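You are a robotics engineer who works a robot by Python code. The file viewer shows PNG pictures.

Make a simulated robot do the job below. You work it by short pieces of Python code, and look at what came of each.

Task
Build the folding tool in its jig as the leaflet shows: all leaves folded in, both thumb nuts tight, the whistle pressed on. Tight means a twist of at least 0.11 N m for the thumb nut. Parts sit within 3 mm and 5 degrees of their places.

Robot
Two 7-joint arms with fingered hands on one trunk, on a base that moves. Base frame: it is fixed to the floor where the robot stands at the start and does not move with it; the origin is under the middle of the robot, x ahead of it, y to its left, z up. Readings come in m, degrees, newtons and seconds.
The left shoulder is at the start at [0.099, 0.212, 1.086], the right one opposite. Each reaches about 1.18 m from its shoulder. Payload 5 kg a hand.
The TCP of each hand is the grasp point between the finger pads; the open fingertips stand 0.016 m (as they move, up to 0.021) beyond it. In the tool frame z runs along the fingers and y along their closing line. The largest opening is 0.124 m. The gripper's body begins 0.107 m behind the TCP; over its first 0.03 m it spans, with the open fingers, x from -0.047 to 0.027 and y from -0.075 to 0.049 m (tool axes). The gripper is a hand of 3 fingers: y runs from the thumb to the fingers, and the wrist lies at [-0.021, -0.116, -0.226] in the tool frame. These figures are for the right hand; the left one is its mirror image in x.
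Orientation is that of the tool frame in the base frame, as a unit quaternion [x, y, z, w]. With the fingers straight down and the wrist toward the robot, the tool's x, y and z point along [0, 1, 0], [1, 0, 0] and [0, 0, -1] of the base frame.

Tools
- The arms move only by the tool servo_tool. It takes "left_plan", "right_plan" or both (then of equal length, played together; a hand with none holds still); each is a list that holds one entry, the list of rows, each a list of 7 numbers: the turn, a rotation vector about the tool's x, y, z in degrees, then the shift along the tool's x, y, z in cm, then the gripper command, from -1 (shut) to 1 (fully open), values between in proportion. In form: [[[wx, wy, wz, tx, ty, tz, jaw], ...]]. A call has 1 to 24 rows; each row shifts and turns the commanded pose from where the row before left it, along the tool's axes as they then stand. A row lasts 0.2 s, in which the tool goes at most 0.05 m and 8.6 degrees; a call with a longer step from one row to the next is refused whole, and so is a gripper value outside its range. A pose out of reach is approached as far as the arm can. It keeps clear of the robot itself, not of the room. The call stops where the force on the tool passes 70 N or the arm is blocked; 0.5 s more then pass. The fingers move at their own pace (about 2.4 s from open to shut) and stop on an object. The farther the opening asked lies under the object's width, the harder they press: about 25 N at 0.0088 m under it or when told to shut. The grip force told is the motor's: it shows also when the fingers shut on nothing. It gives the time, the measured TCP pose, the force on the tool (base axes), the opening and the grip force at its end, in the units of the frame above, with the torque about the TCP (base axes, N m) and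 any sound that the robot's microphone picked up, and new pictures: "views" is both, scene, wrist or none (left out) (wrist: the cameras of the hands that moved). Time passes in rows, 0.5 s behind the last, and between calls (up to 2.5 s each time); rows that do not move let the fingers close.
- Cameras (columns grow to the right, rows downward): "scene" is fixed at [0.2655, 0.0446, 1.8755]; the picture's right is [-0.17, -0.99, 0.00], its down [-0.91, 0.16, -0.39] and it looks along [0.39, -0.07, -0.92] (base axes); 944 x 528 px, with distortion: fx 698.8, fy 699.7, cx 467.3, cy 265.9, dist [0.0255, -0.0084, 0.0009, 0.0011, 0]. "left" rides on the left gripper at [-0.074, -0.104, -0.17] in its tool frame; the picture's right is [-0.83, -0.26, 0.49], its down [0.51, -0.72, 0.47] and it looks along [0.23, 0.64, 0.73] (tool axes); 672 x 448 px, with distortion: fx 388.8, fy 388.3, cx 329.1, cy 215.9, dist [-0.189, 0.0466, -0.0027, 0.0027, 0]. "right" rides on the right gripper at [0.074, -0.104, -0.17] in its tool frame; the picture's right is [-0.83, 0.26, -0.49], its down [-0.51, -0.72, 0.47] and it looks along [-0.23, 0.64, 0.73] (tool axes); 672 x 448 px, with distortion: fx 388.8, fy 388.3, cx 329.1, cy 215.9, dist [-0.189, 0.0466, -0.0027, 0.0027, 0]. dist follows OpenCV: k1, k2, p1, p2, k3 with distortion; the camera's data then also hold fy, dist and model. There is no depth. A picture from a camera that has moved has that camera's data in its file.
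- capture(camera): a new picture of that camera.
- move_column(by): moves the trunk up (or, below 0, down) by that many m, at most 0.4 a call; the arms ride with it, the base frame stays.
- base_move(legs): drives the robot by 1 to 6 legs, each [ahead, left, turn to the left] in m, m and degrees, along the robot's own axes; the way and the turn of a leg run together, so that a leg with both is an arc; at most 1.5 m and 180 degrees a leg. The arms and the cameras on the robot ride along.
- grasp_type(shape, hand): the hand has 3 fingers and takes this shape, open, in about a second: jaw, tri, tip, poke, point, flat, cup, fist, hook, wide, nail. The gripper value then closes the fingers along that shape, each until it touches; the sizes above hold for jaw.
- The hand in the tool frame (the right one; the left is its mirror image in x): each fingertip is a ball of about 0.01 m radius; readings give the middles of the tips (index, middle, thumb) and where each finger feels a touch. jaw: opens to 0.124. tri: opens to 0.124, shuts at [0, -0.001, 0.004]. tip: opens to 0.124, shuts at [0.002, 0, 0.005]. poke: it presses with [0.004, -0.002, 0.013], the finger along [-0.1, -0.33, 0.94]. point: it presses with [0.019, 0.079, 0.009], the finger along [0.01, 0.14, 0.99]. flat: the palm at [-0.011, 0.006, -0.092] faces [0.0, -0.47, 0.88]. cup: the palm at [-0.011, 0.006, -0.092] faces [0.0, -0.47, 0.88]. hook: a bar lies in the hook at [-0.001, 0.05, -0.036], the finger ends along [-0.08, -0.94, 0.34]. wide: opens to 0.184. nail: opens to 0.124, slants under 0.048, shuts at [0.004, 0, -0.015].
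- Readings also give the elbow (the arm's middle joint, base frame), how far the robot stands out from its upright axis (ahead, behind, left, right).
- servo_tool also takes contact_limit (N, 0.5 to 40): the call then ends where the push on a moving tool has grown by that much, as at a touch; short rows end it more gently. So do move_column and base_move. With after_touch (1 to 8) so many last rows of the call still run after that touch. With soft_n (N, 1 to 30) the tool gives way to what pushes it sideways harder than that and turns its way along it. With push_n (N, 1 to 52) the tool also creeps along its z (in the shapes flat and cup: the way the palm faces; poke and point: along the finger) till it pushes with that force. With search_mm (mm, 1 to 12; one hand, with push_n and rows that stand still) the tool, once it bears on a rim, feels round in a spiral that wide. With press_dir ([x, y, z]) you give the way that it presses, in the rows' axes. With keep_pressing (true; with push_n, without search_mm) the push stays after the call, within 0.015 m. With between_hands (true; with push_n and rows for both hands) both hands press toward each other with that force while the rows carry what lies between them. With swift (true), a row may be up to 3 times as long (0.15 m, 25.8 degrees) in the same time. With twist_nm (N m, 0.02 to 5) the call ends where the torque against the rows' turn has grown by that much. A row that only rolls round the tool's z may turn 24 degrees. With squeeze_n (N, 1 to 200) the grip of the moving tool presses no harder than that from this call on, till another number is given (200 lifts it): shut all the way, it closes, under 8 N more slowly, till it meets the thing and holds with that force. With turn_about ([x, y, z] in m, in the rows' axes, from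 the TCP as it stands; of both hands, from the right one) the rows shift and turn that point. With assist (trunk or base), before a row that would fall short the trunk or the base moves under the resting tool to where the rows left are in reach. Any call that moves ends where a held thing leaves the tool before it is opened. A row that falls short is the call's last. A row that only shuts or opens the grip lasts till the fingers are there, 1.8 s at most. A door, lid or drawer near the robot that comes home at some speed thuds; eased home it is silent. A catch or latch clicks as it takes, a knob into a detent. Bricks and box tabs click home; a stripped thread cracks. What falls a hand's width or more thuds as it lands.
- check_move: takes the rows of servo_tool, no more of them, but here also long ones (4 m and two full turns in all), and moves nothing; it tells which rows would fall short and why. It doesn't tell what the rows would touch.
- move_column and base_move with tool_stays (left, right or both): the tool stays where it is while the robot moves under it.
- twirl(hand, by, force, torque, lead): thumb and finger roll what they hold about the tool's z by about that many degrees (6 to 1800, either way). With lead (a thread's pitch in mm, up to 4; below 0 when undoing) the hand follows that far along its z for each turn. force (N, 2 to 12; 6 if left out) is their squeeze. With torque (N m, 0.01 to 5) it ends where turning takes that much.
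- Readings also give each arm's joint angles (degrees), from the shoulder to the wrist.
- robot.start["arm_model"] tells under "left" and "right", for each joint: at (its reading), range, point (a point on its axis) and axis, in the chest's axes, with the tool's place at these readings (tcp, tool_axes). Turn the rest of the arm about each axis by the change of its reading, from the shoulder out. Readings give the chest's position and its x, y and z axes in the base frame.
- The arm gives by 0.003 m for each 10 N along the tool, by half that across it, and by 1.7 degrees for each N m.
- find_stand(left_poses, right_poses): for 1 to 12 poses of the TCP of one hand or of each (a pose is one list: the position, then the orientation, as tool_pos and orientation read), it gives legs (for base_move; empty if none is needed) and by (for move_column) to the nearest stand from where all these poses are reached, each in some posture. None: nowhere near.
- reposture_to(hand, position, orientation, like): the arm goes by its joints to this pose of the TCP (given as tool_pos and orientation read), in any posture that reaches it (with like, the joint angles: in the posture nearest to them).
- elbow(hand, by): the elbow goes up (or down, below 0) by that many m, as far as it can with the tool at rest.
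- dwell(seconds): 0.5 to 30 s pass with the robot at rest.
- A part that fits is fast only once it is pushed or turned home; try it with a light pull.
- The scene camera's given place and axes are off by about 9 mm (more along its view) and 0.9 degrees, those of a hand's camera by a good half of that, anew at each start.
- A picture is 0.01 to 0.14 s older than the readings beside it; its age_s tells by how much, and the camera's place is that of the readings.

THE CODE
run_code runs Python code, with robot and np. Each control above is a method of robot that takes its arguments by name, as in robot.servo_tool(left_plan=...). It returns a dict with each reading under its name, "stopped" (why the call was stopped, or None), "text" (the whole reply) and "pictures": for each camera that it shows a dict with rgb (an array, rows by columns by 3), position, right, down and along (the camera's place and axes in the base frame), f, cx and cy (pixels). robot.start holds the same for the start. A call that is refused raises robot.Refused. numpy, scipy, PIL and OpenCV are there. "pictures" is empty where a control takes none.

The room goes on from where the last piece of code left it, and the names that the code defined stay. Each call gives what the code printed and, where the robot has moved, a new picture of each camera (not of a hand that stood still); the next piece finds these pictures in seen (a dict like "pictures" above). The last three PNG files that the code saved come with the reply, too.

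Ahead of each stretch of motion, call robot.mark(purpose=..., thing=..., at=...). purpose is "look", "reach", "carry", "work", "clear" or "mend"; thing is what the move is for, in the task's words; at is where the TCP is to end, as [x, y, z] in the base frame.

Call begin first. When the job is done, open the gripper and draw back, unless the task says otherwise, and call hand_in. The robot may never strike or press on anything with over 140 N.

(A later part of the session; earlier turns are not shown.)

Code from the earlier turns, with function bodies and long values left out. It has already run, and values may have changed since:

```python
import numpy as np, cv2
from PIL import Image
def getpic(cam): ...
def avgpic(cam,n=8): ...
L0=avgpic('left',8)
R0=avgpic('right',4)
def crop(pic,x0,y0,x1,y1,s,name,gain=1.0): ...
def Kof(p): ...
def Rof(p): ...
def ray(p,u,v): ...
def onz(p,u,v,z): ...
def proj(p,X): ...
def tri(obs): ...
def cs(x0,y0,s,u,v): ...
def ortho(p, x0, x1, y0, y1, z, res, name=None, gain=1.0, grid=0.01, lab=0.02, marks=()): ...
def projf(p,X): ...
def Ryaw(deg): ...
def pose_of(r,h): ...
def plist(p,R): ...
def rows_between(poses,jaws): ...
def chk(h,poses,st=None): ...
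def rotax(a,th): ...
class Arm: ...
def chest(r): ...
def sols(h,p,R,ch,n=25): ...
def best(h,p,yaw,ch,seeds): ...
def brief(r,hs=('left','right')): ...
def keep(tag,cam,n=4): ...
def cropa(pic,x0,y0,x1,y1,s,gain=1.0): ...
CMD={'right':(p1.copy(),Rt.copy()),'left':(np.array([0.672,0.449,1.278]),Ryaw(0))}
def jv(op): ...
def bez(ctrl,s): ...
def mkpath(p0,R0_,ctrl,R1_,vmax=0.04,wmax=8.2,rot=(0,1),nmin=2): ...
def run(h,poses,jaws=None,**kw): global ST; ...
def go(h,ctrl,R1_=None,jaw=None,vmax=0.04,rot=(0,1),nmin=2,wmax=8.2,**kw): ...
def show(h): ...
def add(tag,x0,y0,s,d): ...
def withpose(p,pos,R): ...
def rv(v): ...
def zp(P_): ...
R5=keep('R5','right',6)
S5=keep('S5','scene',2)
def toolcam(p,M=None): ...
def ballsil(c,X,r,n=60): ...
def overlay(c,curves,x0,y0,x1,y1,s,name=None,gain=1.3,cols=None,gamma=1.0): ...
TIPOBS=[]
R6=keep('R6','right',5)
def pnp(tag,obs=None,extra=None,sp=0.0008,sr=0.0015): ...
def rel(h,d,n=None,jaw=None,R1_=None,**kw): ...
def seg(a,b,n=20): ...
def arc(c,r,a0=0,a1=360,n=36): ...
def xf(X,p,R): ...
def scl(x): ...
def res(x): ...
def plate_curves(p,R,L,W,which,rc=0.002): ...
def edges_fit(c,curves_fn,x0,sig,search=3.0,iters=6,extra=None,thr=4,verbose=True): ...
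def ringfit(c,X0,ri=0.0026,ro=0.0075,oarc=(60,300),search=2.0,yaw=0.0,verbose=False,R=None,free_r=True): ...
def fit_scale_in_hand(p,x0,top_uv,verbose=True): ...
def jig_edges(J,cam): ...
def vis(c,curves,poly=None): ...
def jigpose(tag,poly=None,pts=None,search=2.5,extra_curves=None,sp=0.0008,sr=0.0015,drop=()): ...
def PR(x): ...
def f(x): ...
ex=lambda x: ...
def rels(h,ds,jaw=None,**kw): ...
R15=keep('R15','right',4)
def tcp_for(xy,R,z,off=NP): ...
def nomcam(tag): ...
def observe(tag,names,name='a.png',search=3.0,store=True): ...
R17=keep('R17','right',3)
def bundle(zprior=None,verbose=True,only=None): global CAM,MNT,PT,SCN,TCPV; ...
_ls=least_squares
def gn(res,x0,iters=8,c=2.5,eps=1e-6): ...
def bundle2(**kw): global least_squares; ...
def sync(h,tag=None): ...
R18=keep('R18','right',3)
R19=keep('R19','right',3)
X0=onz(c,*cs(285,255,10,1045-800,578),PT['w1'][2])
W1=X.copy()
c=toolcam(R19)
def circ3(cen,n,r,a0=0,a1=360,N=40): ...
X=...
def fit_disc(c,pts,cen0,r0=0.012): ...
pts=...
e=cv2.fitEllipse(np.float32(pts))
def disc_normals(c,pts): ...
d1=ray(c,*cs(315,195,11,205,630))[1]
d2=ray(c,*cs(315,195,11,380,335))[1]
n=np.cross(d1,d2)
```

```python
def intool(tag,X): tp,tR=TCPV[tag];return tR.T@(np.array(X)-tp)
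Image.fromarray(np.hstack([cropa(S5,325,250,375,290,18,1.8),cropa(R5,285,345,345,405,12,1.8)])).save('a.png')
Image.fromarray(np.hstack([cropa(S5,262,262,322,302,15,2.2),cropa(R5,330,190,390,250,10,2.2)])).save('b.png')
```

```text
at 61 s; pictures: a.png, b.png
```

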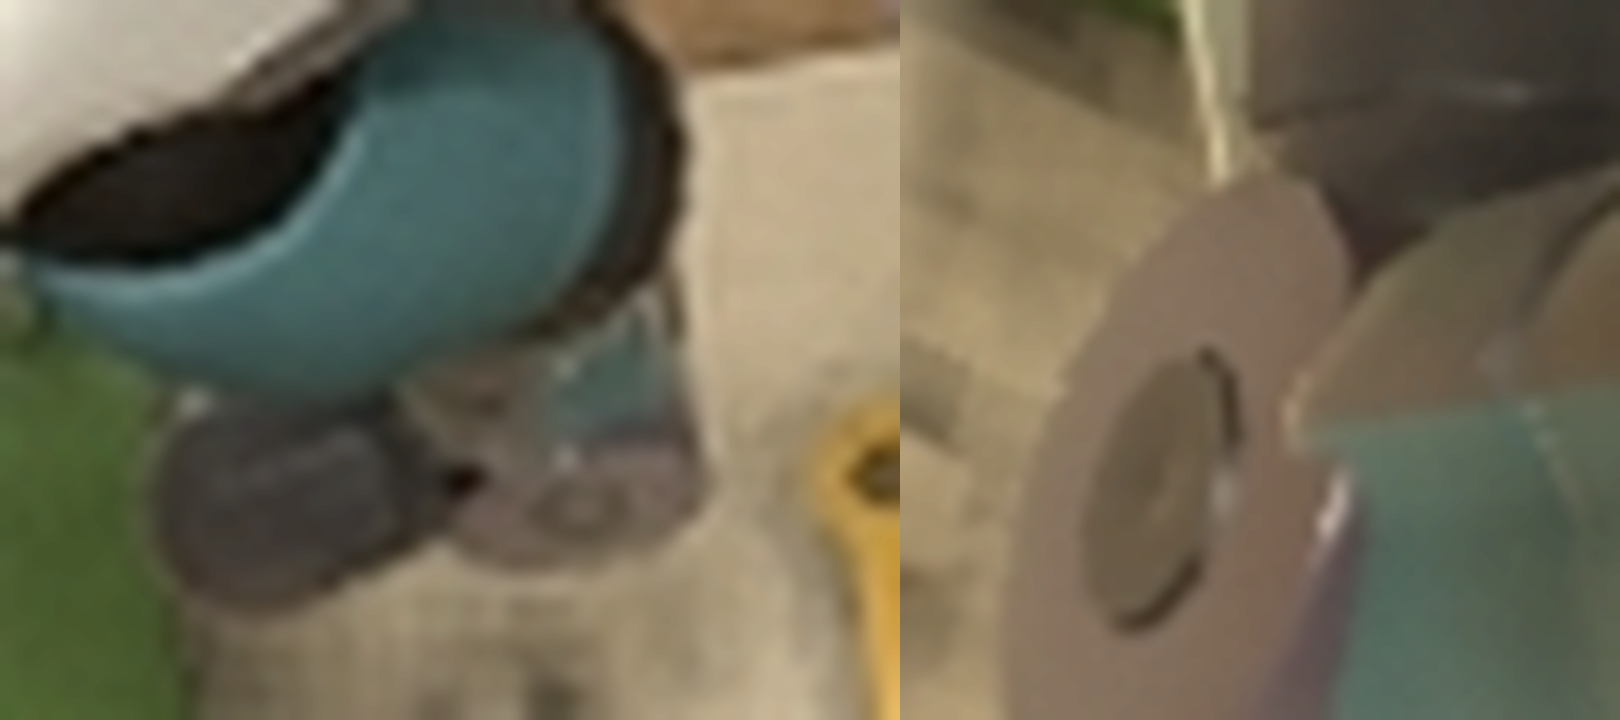

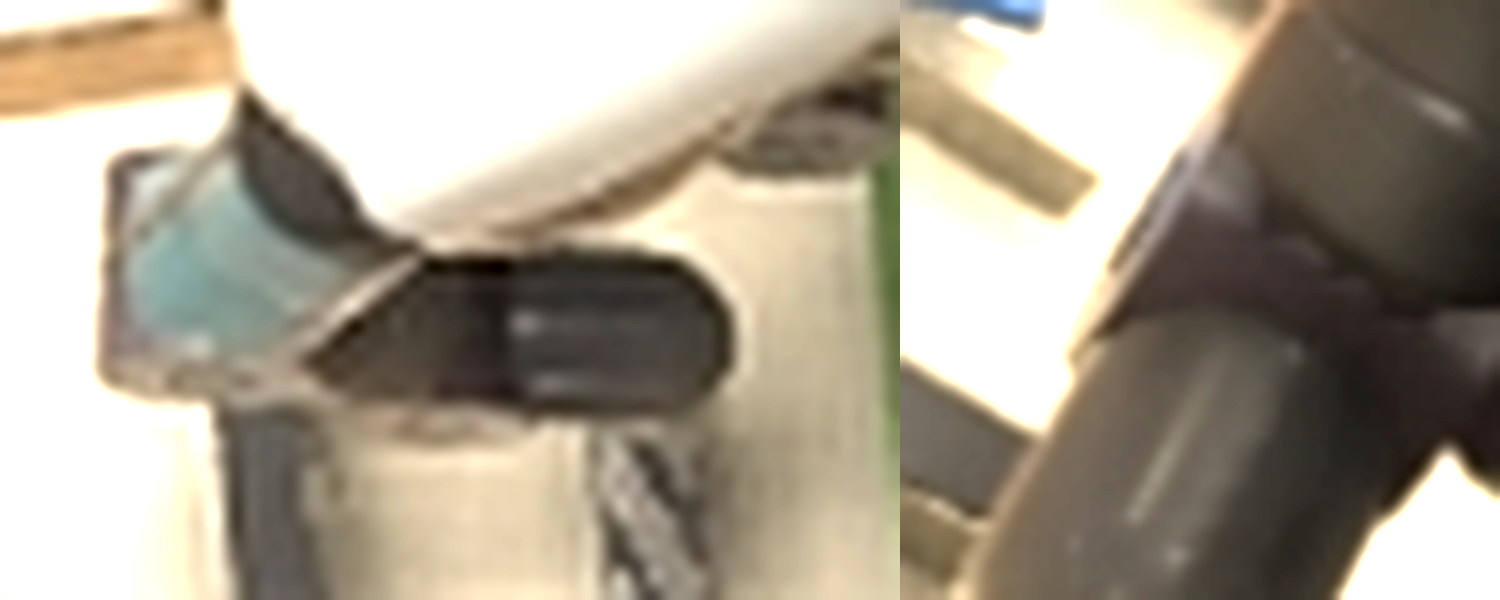

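```python
X,e=tri([(CAM['S5'],*cs(325,250,18,582,508)),(CAM['R5'],*cs(285,345,12,1160-900,488))]);print('thumb hinge face',intool('R5',X),e)
X,e=tri([(CAM['S5'],*cs(262,262,15,440,420)),(CAM['R5'],*cs(330,190,10,1148-900,212))]);print('index DIP face',intool('R5',X),e)
X,e=tri([(CAM['S5'],*cs(325,250,18,275,498)),(CAM['R5'],*TIPOBS[1][2])]);print('thumb ball',intool('R5',X),e,R5['tips'][2])
X,e=tri([(CAM['S5'],*cs(262,262,15,648,335)),(CAM['R5'],*TIPOBS[0][2])]);print('index ball',intool('R5',X),e,R5['tips'][0])
for t in ('R17','R18'): print(t,[intool(t,q) for q in ([0.704,-0.1135,0.8635],[0.724,-0.1135,0.8635],[0.704,-0.1205,0.8635])])
```

```text
thumb hinge face [ 0.0115 -0.0546 -0.0241] [0.00020910096013432487, 0.00020910096013449975]
index DIP face [ 0.0123  0.0451 -0.0204] [0.00045753755867577583, 0.0004575375586757596]
thumb ball [ 0.0038 -0.0288 -0.019 ] [1.3206939729494136e-05, 1.3206939729636067e-05] [ 0.0034 -0.0283 -0.0159]
index ball [ 0.0047  0.0247 -0.0159] [0.0003806228031428113, 0.0003806228031430168] [ 0.0045  0.0259 -0.0155]
R17 [array([-0.0115, -0.0398, -0.013 ]), array([-0.0262, -0.0261, -0.0129]), array([-0.0163, -0.0449, -0.013 ])]
R18 [array([-0.0104, -0.0405, -0.0142]), array([-0.025 , -0.0268, -0.0141]), array([-0.0152, -0.0456, -0.0142])]
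at 61 s; pictures: none, as the robot has not moved
```

```python
def Ry(d): return rv([0,np.radians(d),0])
def Rx(d): return rv([np.radians(d),0,0])
sync('right','R19')
Rw=Ryaw(41)@Ry(6.5)
NPT=np.array([0.0035,0.0,-0.005])
land=np.array([W1[0],W1[1],0.8551])-Rw@NPT
robot.mark(purpose='mend',thing='washer',at=[float(v) for v in land])
go('right',[land+[0,0,0.016],land+[0,0,0.007]],Rw,jv(0.019),vmax=0.006,nmin=5)
show('right')
R20=keep('R20','right',3)
observe('R20',['w2','red','topn','topf','opener','l2n','yeln'],name=None,search=3.5);tp,tR=pnp('R20')
print('washer in tool',intool('R20',W1),'land-now',land-tp)
crop(R20,190,200,420,448,5,'a.png',1.5)
```

```text
t 62.1 right [ 0.7124 -0.0786  0.8583] -cmd mm [-0.4 -0.5  1.6] ypr [40.86 -0.18  6.51] F [0.1, 0.2, 0.5] T [0.0, -0.01, -0.01] open 0.0186 grip 0.1
   q [104.4, 49.6, -77.7, 89.8, 87.2, -52.3, -2.4] elbow [0.291, -0.4428, 1.091] tips [[0.0045, 0.0194, -0.014], [-0.013, -0.0046, -0.0567], [0.0029, -0.0211, -0.0175]]
    ["right joints allow a turn about the tool's z of: [180.0, -150.0]"]
w2 [-0.16  0.29  0.  ] r 2.62 7.03
red [-0.17  0.04  0.  ] r 2.69 7.48
topn [-0.04 -0.04  0.  ] r 2.79 7.0
topf [-0.46 -0.1   0.  ] r 2.62 7.0
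opener [-0.17 -0.23  0.  ] r 2.6 7.49
l2n [ 0.   -0.35  0.  ] r 2.81 7.0
yeln [-0.13 -0.43  0.  ] r 2.5 7.44
R20 tcp [ 0.7124 -0.0789  0.8589] d [-0.04 -0.25  0.59  0.   -0.    0.02] res [[0.1, -0.0], [-0.0, -0.0], [-0.0, 0.1], [0.1, -0.0], [0.0, -0.0], [-0.1, -0.0], [0.0, 0.0]]
washer in tool [0.0028 0.0008 0.0032] land-now [ 0.0004  0.0007 -0.0092]
at 62 s; pictures: scene, right, a.png
```

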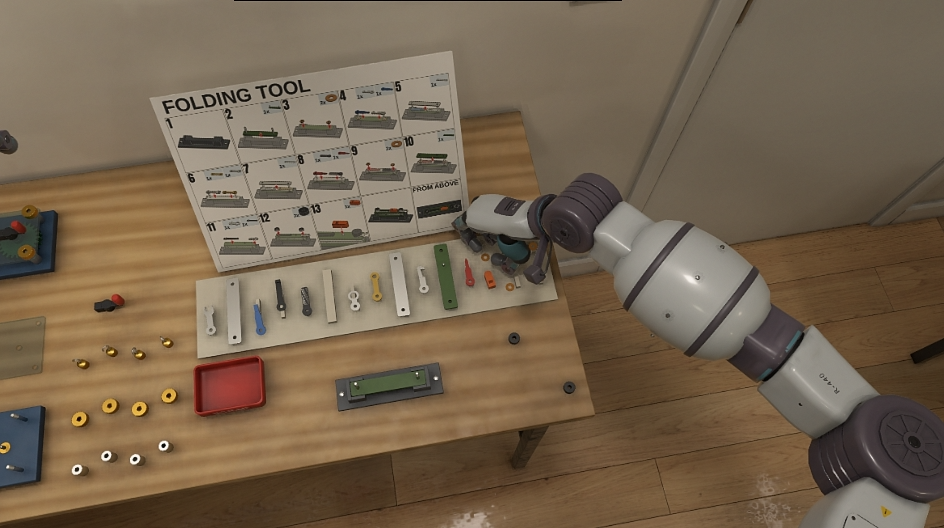

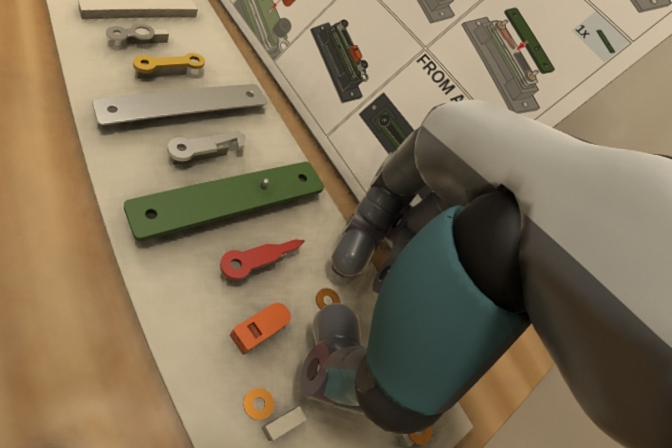

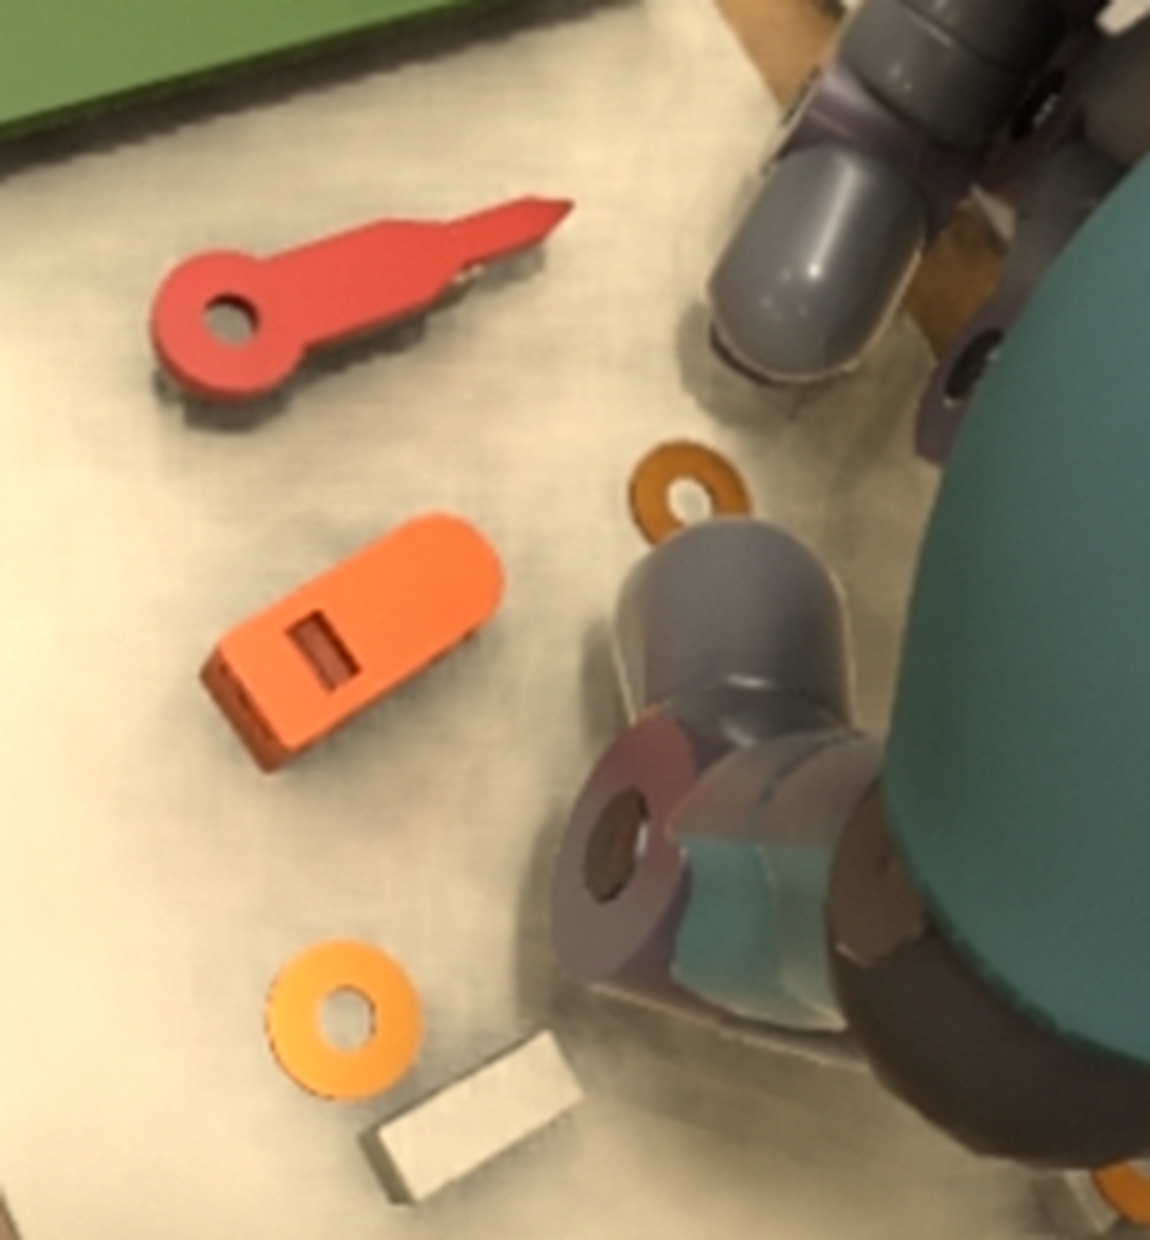

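```python
d=land-tp
rels('right',[[d[0]*0.7,d[1]*0.7,-0.003],[d[0],d[1],-0.0065],[d[0],d[1],-0.0085]])
rels('right',[[0,0,0]]*5,push_n=5)
show('right')
R21=keep('R21','right',3)
observe('R21',['w2','red','topn','topf','opener','l2n','yeln'],name=None,search=3.5);tp,tR=pnp('R21')
print('washer in tool',intool('R21',W1))
crop(R21,270,220,400,400,6,'a.png',1.6)
```

```text
t 64.3 right [ 0.7138 -0.0783  0.8487] -cmd mm [ 0.6 -0.9  0.5] ypr [40.86 -0.33  6.45] F [-0.9, -1.5, 4.5] T [-0.01, 0.01, 0.02] open 0.0198 grip 0.1
   q [103.6, 49.2, -77.7, 89.2, 86.8, -51.7, -2.8] elbow [0.292, -0.4403, 1.0876] tips [[0.0053, 0.0188, -0.014], [-0.013, -0.0046, -0.0567], [0.0033, -0.0199, -0.0169]]
    ['left_mean force: [-0.46, 0.1, 0.03]', 'right_mean force: [-0.48, -0.2, 3.58]', 'right_touch: [[0.0049, 0.0178, -0.0052], -, [-0.0031, -0.0126, -0.0061]]', "right joints allow a turn about the tool's z of: [180.0, -150.0]"]
w2 [-0.48  0.31  0.  ] r 2.61 7.06
red [-0.5  -0.02  0.  ] r 2.67 7.47
topn [-0.34 -0.13  0.  ] r 2.8 7.0
topf [-0.84 -0.16  0.  ] r 2.66 7.0
opener [-0.46 -0.26  0.  ] r 2.64 7.49
l2n [-0.3 -0.4  0. ] r 2.81 7.0
yeln [-0.43 -0.42  0.  ] r 2.49 7.47
R21 tcp [ 0.714  -0.0786  0.8494] d [ 0.25 -0.26  0.67 -0.02 -0.    0.02] res [[0.1, 0.0], [-0.0, -0.1], [-0.1, -0.0], [0.1, -0.0], [-0.0, 0.0], [-0.1, -0.0], [0.0, 0.1]]
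washer in tool [ 0.0048 -0.0006 -0.0062]
at 64 s; pictures: scene, right, a.png
```

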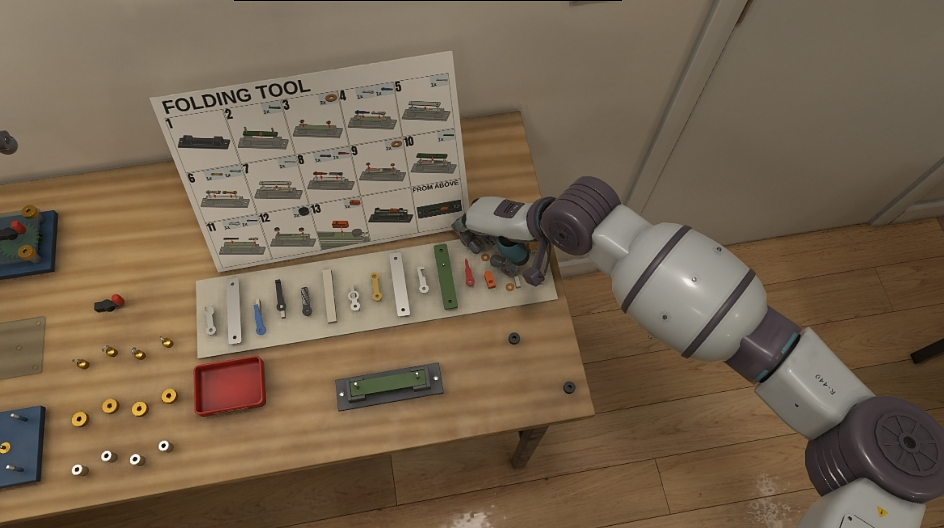

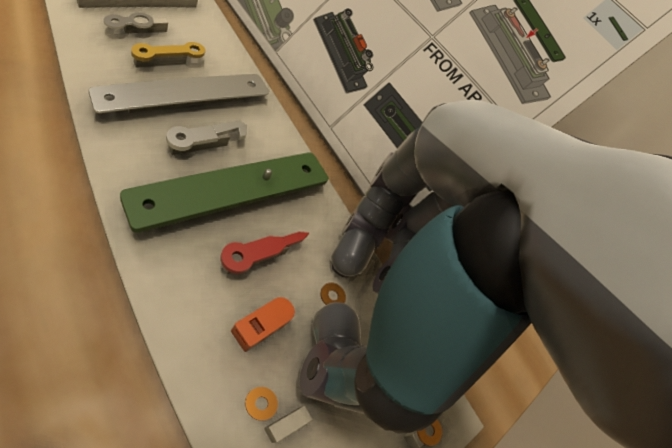

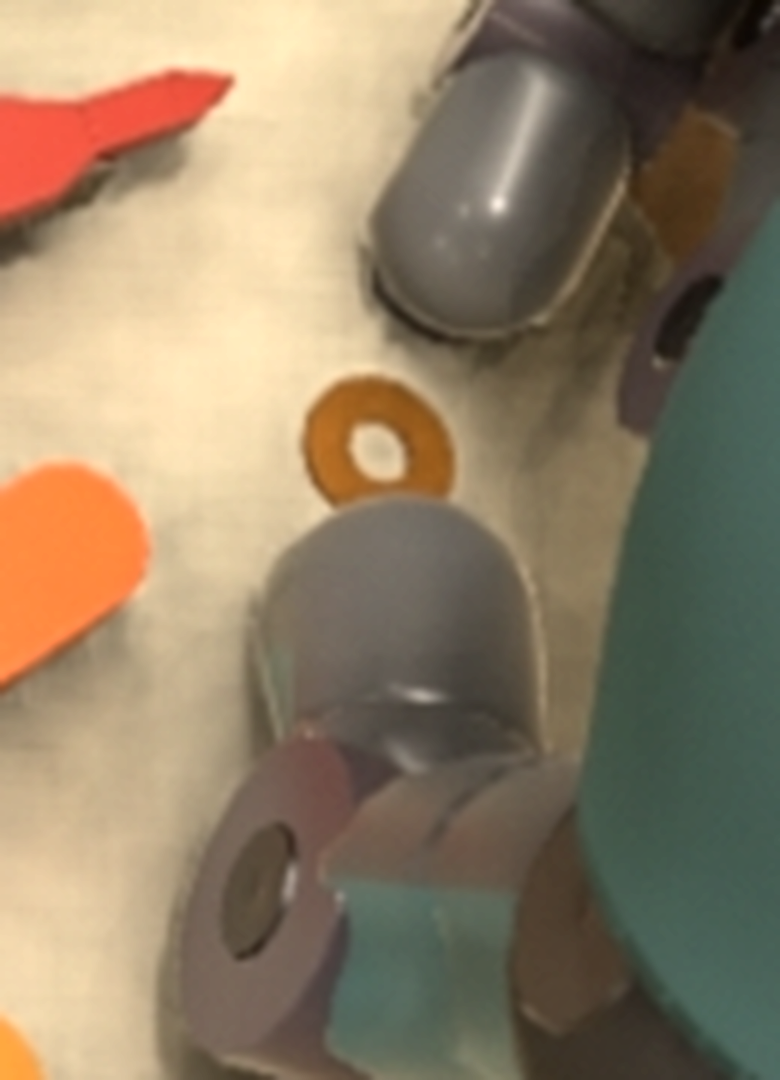

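```python
rels('right',[[0,0,0]]*2,-1,squeeze_n=5,push_n=4)
show('right')
R22=keep('R22','right',3);S22=keep('S22','scene',2)
Image.fromarray(np.hstack([cropa(R22,280,240,390,360,8,1.8),cropa(S22,460,225,530,285,16,1.6)])).save('a.png')
```

```text
t 65.2 right [ 0.7153 -0.0777  0.8494] -cmd mm [ 2.1 -0.3  1.2] ypr [40.85 -0.43  6.5 ] F [0.2, 0.4, 5.5] T [0.0, 0.03, 0.02] open 0.0052 grip 2.9
   q [103.6, 49.2, -77.6, 89.2, 86.8, -51.6, -2.8] elbow [0.292, -0.4403, 1.0876] tips [[0.0057, 0.0113, -0.0146], [-0.013, -0.0046, -0.0567], [0.0032, -0.015, -0.0159]]
    ['left_mean force: [0.16, -0.27, -0.03]', 'right_mean force: [0.06, 0.31, 4.72]', 'right_touch: [[0.0061, 0.009, -0.0046], -, [0.0011, -0.0066, -0.0055]]', "right joints allow a turn about the tool's z of: [180.0, -150.0]"]
at 65 s; pictures: scene, right, a.png
```

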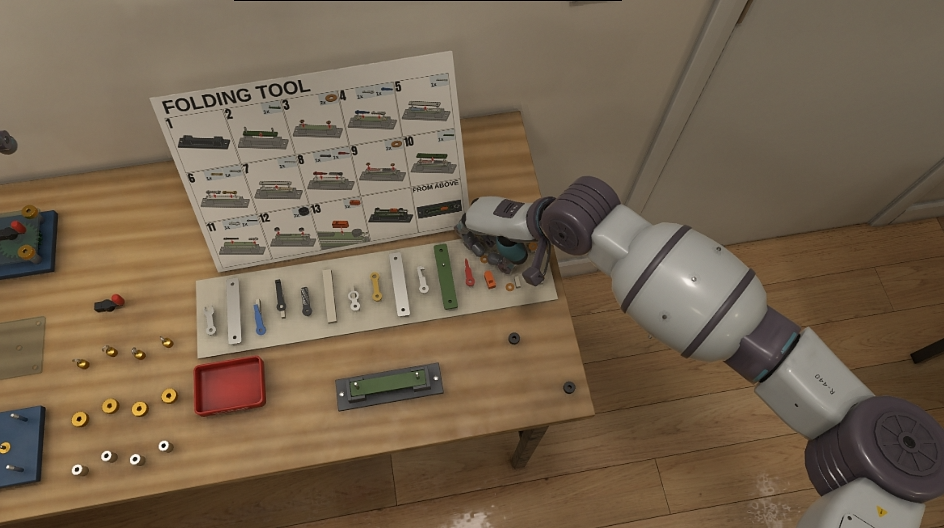

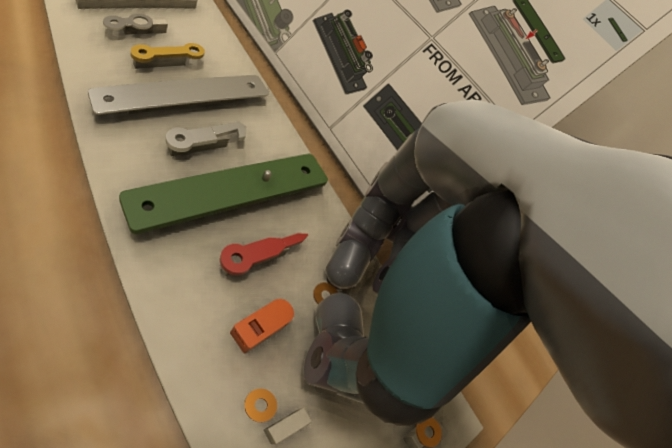

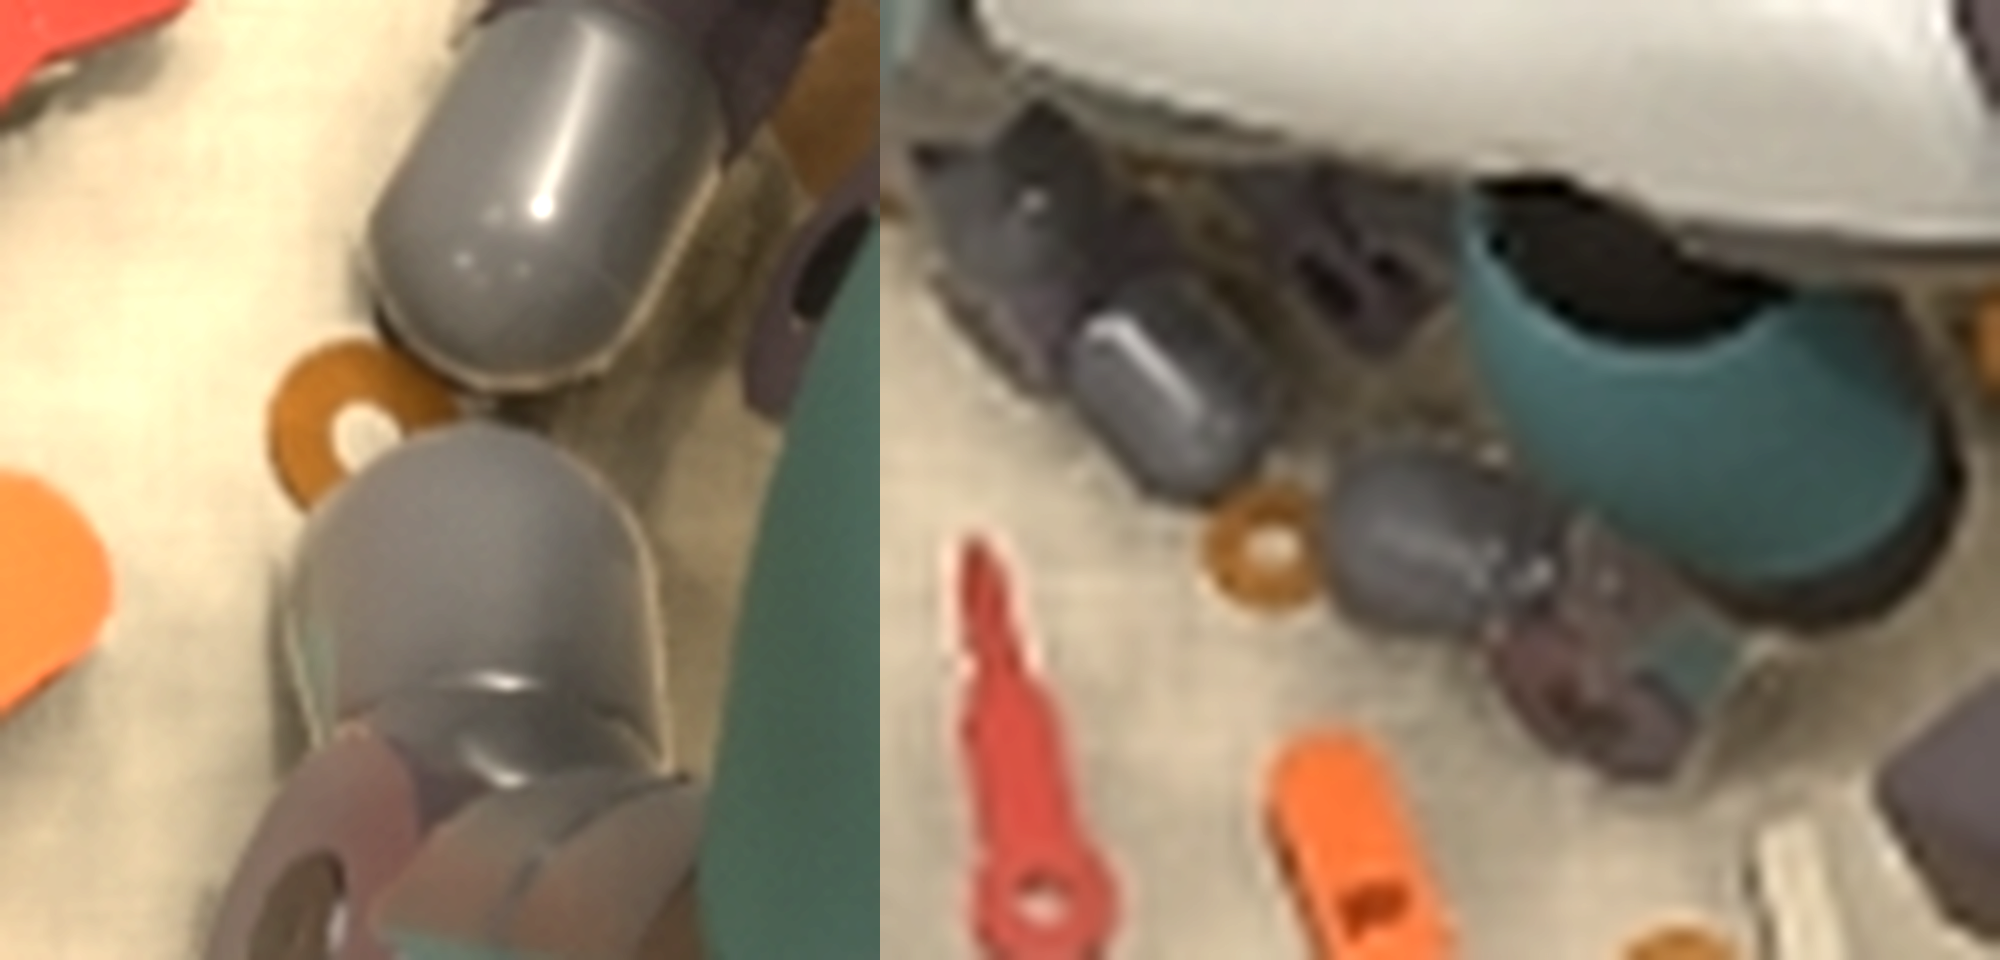

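```python
r=robot.capture(camera='right');print({k:r[k] for k in r if k.startswith('right') or k=='t'})
R23=keep('R23','right',3);S23=keep('S23','scene',2)
Image.fromarray(np.hstack([cropa(R23,280,240,390,360,8,1.8),cropa(S23,460,225,530,285,16,1.6)])).save('a.png')
```

```text
{}
at 65 s; pictures: a.png
```

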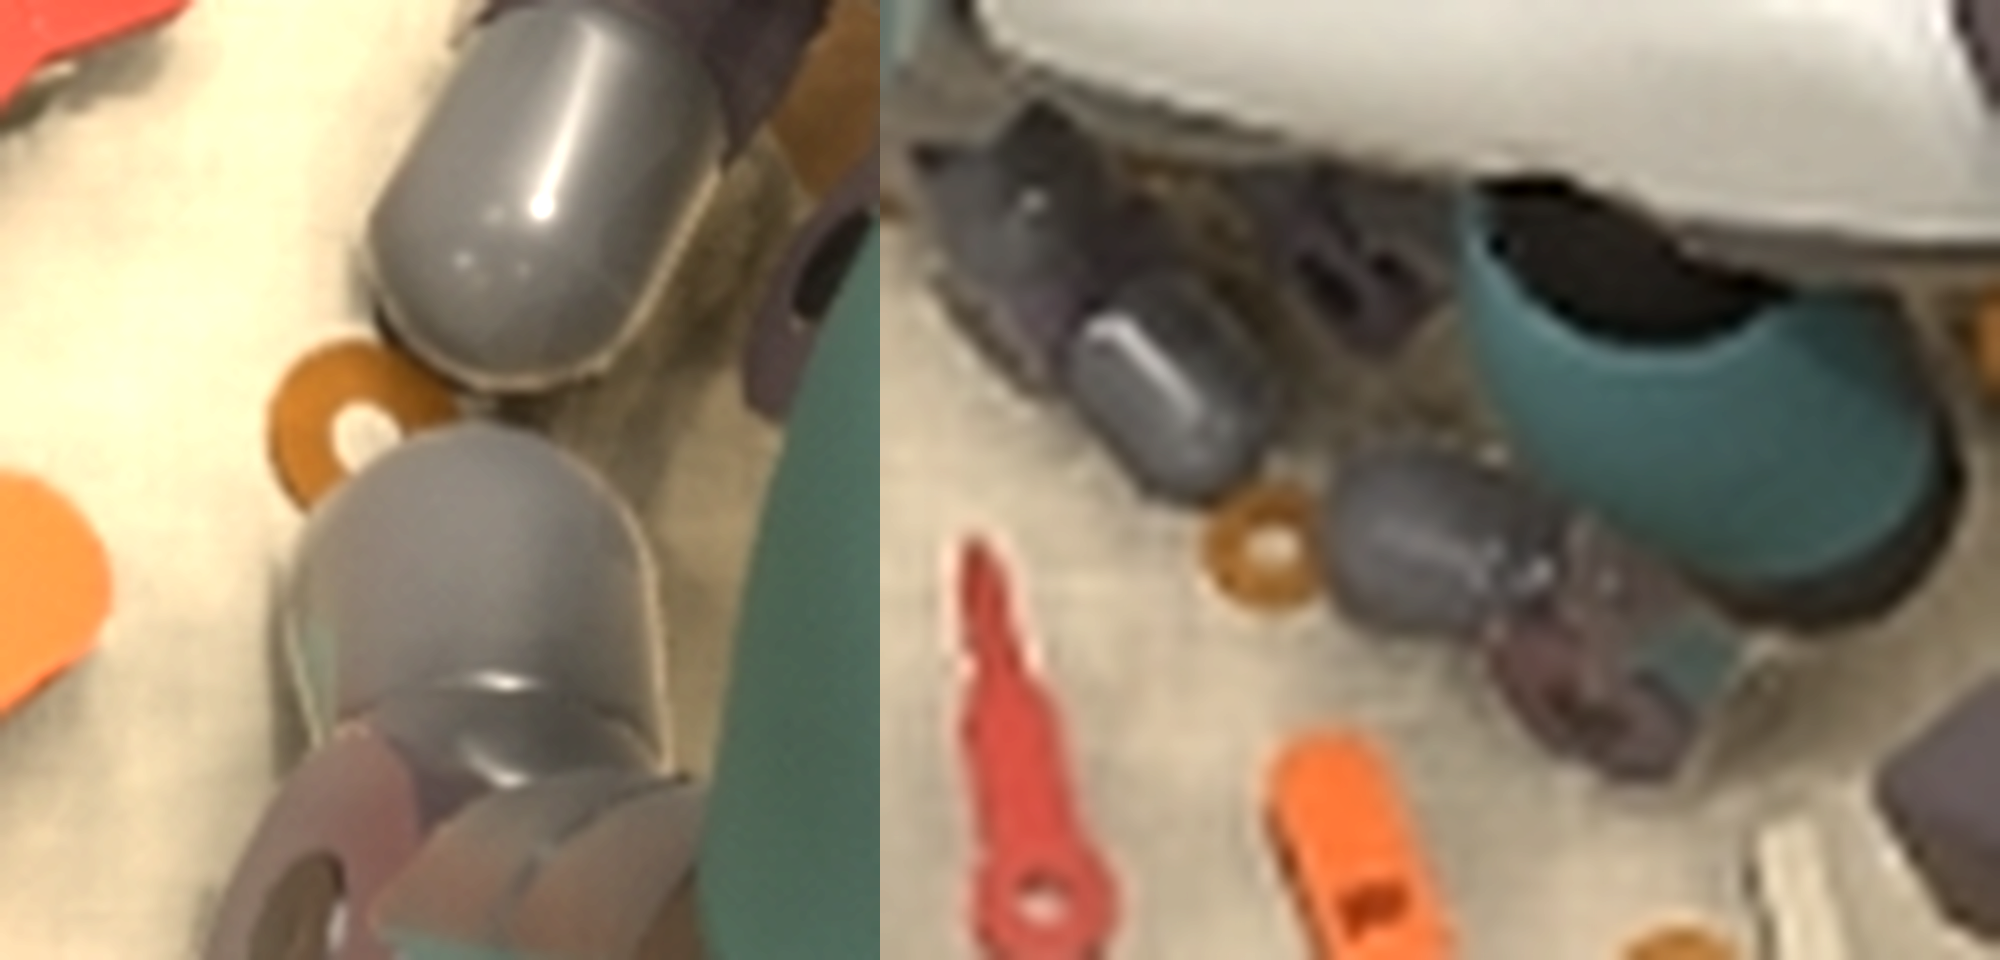

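```python
sync('right')
robot.mark(purpose='carry',thing='washer',at=[0.5247,0.0632,0.90])
rels('right',[[0,0,0.001],[0,0,0.003],[0,0,0.007],[0,0,0.012],[0,0,0.014]],squeeze_n=3)
show('right')
R24=keep('R24','right',3);S24=keep('S24','scene',2)
Image.fromarray(np.hstack([cropa(R24,280,240,390,360,8,1.8),cropa(S24,460,225,530,285,16,1.6)])).save('a.png')
```

```text
!! stopped in row 5 (right hand): the held thing left the tool; the commanded pose is now the measured one []
t 66.5 right [ 0.7121 -0.0782  0.8517] -cmd mm [ -3.2  -0.5 -11.7] ypr [40.86 -0.28  6.56] F [0.1, -0.4, -0.2] T [-0.02, 0.0, 0.01] open 0.0 grip 3.2
   q [103.5, 49.4, -77.3, 89.5, 86.7, -52.1, -2.6] elbow [0.289, -0.4397, 1.088] tips [[0.0065, 0.0068, -0.0147], [-0.0126, -0.0038, -0.0647], [0.003, -0.0114, -0.0173]]
    ["right joints allow a turn about the tool's z of: [180.0, -150.0]", 'stopped in row 5 (right hand): the held thing left the tool; the commanded pose is now the measured one']
at 67 s; pictures: scene, right, a.png
```

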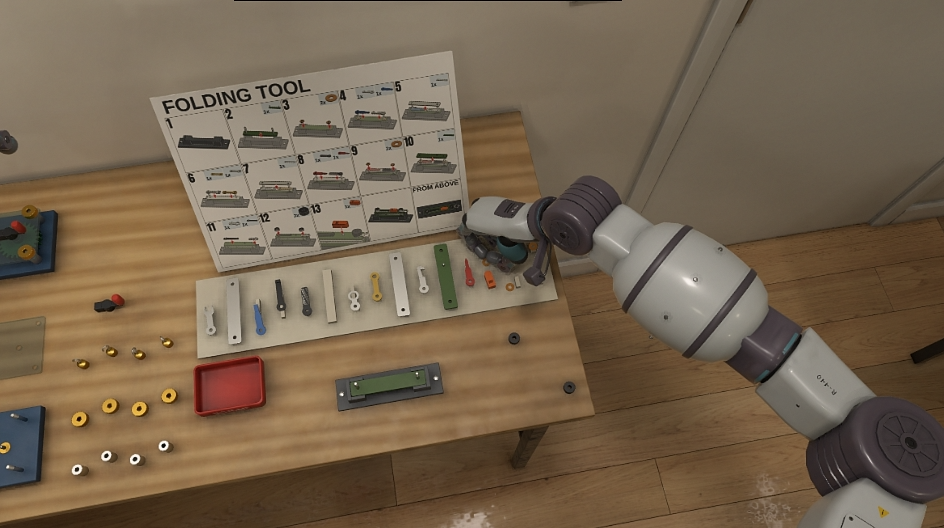

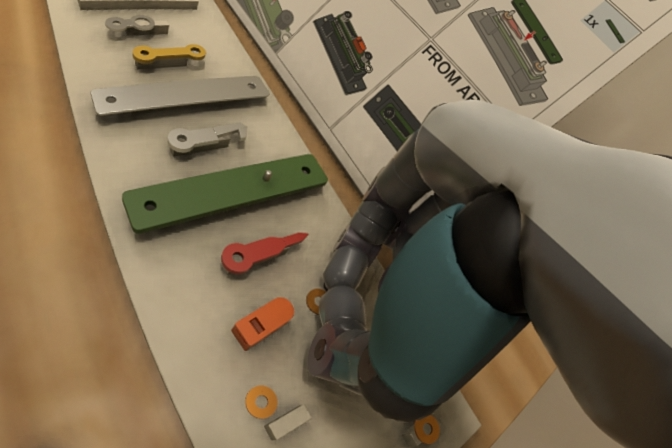

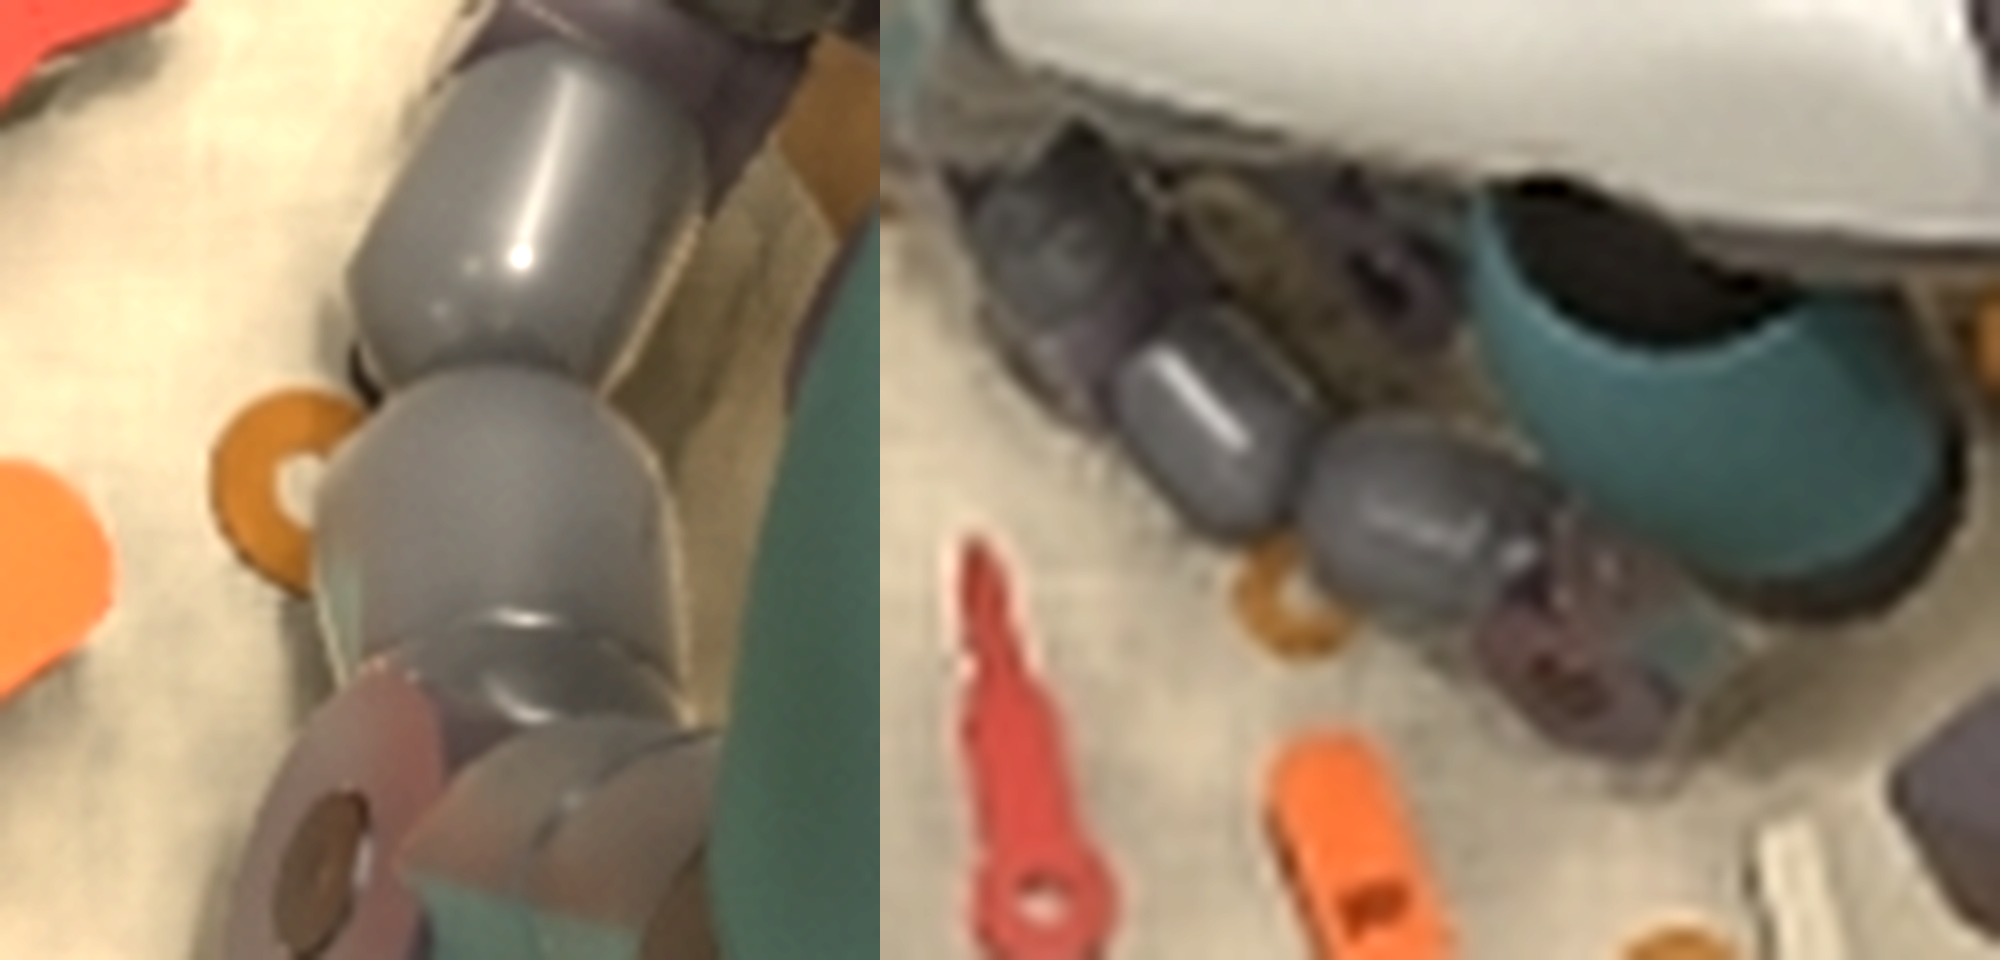

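```python
sync('right')
Rw=Ryaw(90)@Ry(3)
NPT=np.array([0.0035,0.0,-0.0083])     # washer top in the tool frame
land=PT['w3']-Rw@NPT
robot.mark(purpose='reach',thing='washer',at=[float(v) for v in land])
p0=CMD['right'][0]
rels('right',[[0,0,0.003],[0,0,0.009],[0,0,0.017]],jv(0.004))
R25=keep('R25','right',3)
go('right',[CMD['right'][0]+[0,-0.005,0.035],land+[0,0.005,0.06],land+[0,0,0.016]],Rw,jv(0.019),vmax=0.02,rot=(0.1,0.95))
show('right')
R26=keep('R26','right',4)
crop(R26,150,130,420,448,4,'a.png',1.4)
```

```text
t 69.8 right [ 0.7152 -0.1564  0.8717] -cmd mm [-1.  -0.7 -0.3] ypr [89.77 -0.11  2.86] F [0.7, -0.1, 0.8] T [-0.01, -0.03, 0.0] open 0.0164 grip 0.1
   q [104.4, 43.3, -70.7, 67.3, 111.5, -81.0, -69.3] elbow [0.32, -0.4037, 1.0871] tips [[0.0049, 0.0189, -0.0141], [-0.0121, -0.0042, -0.0572], [0.0029, -0.0203, -0.0153]]
    ["right joints allow a turn about the tool's z of: [230.0, -100.0]"]
at 70 s; pictures: scene, right, a.png
```

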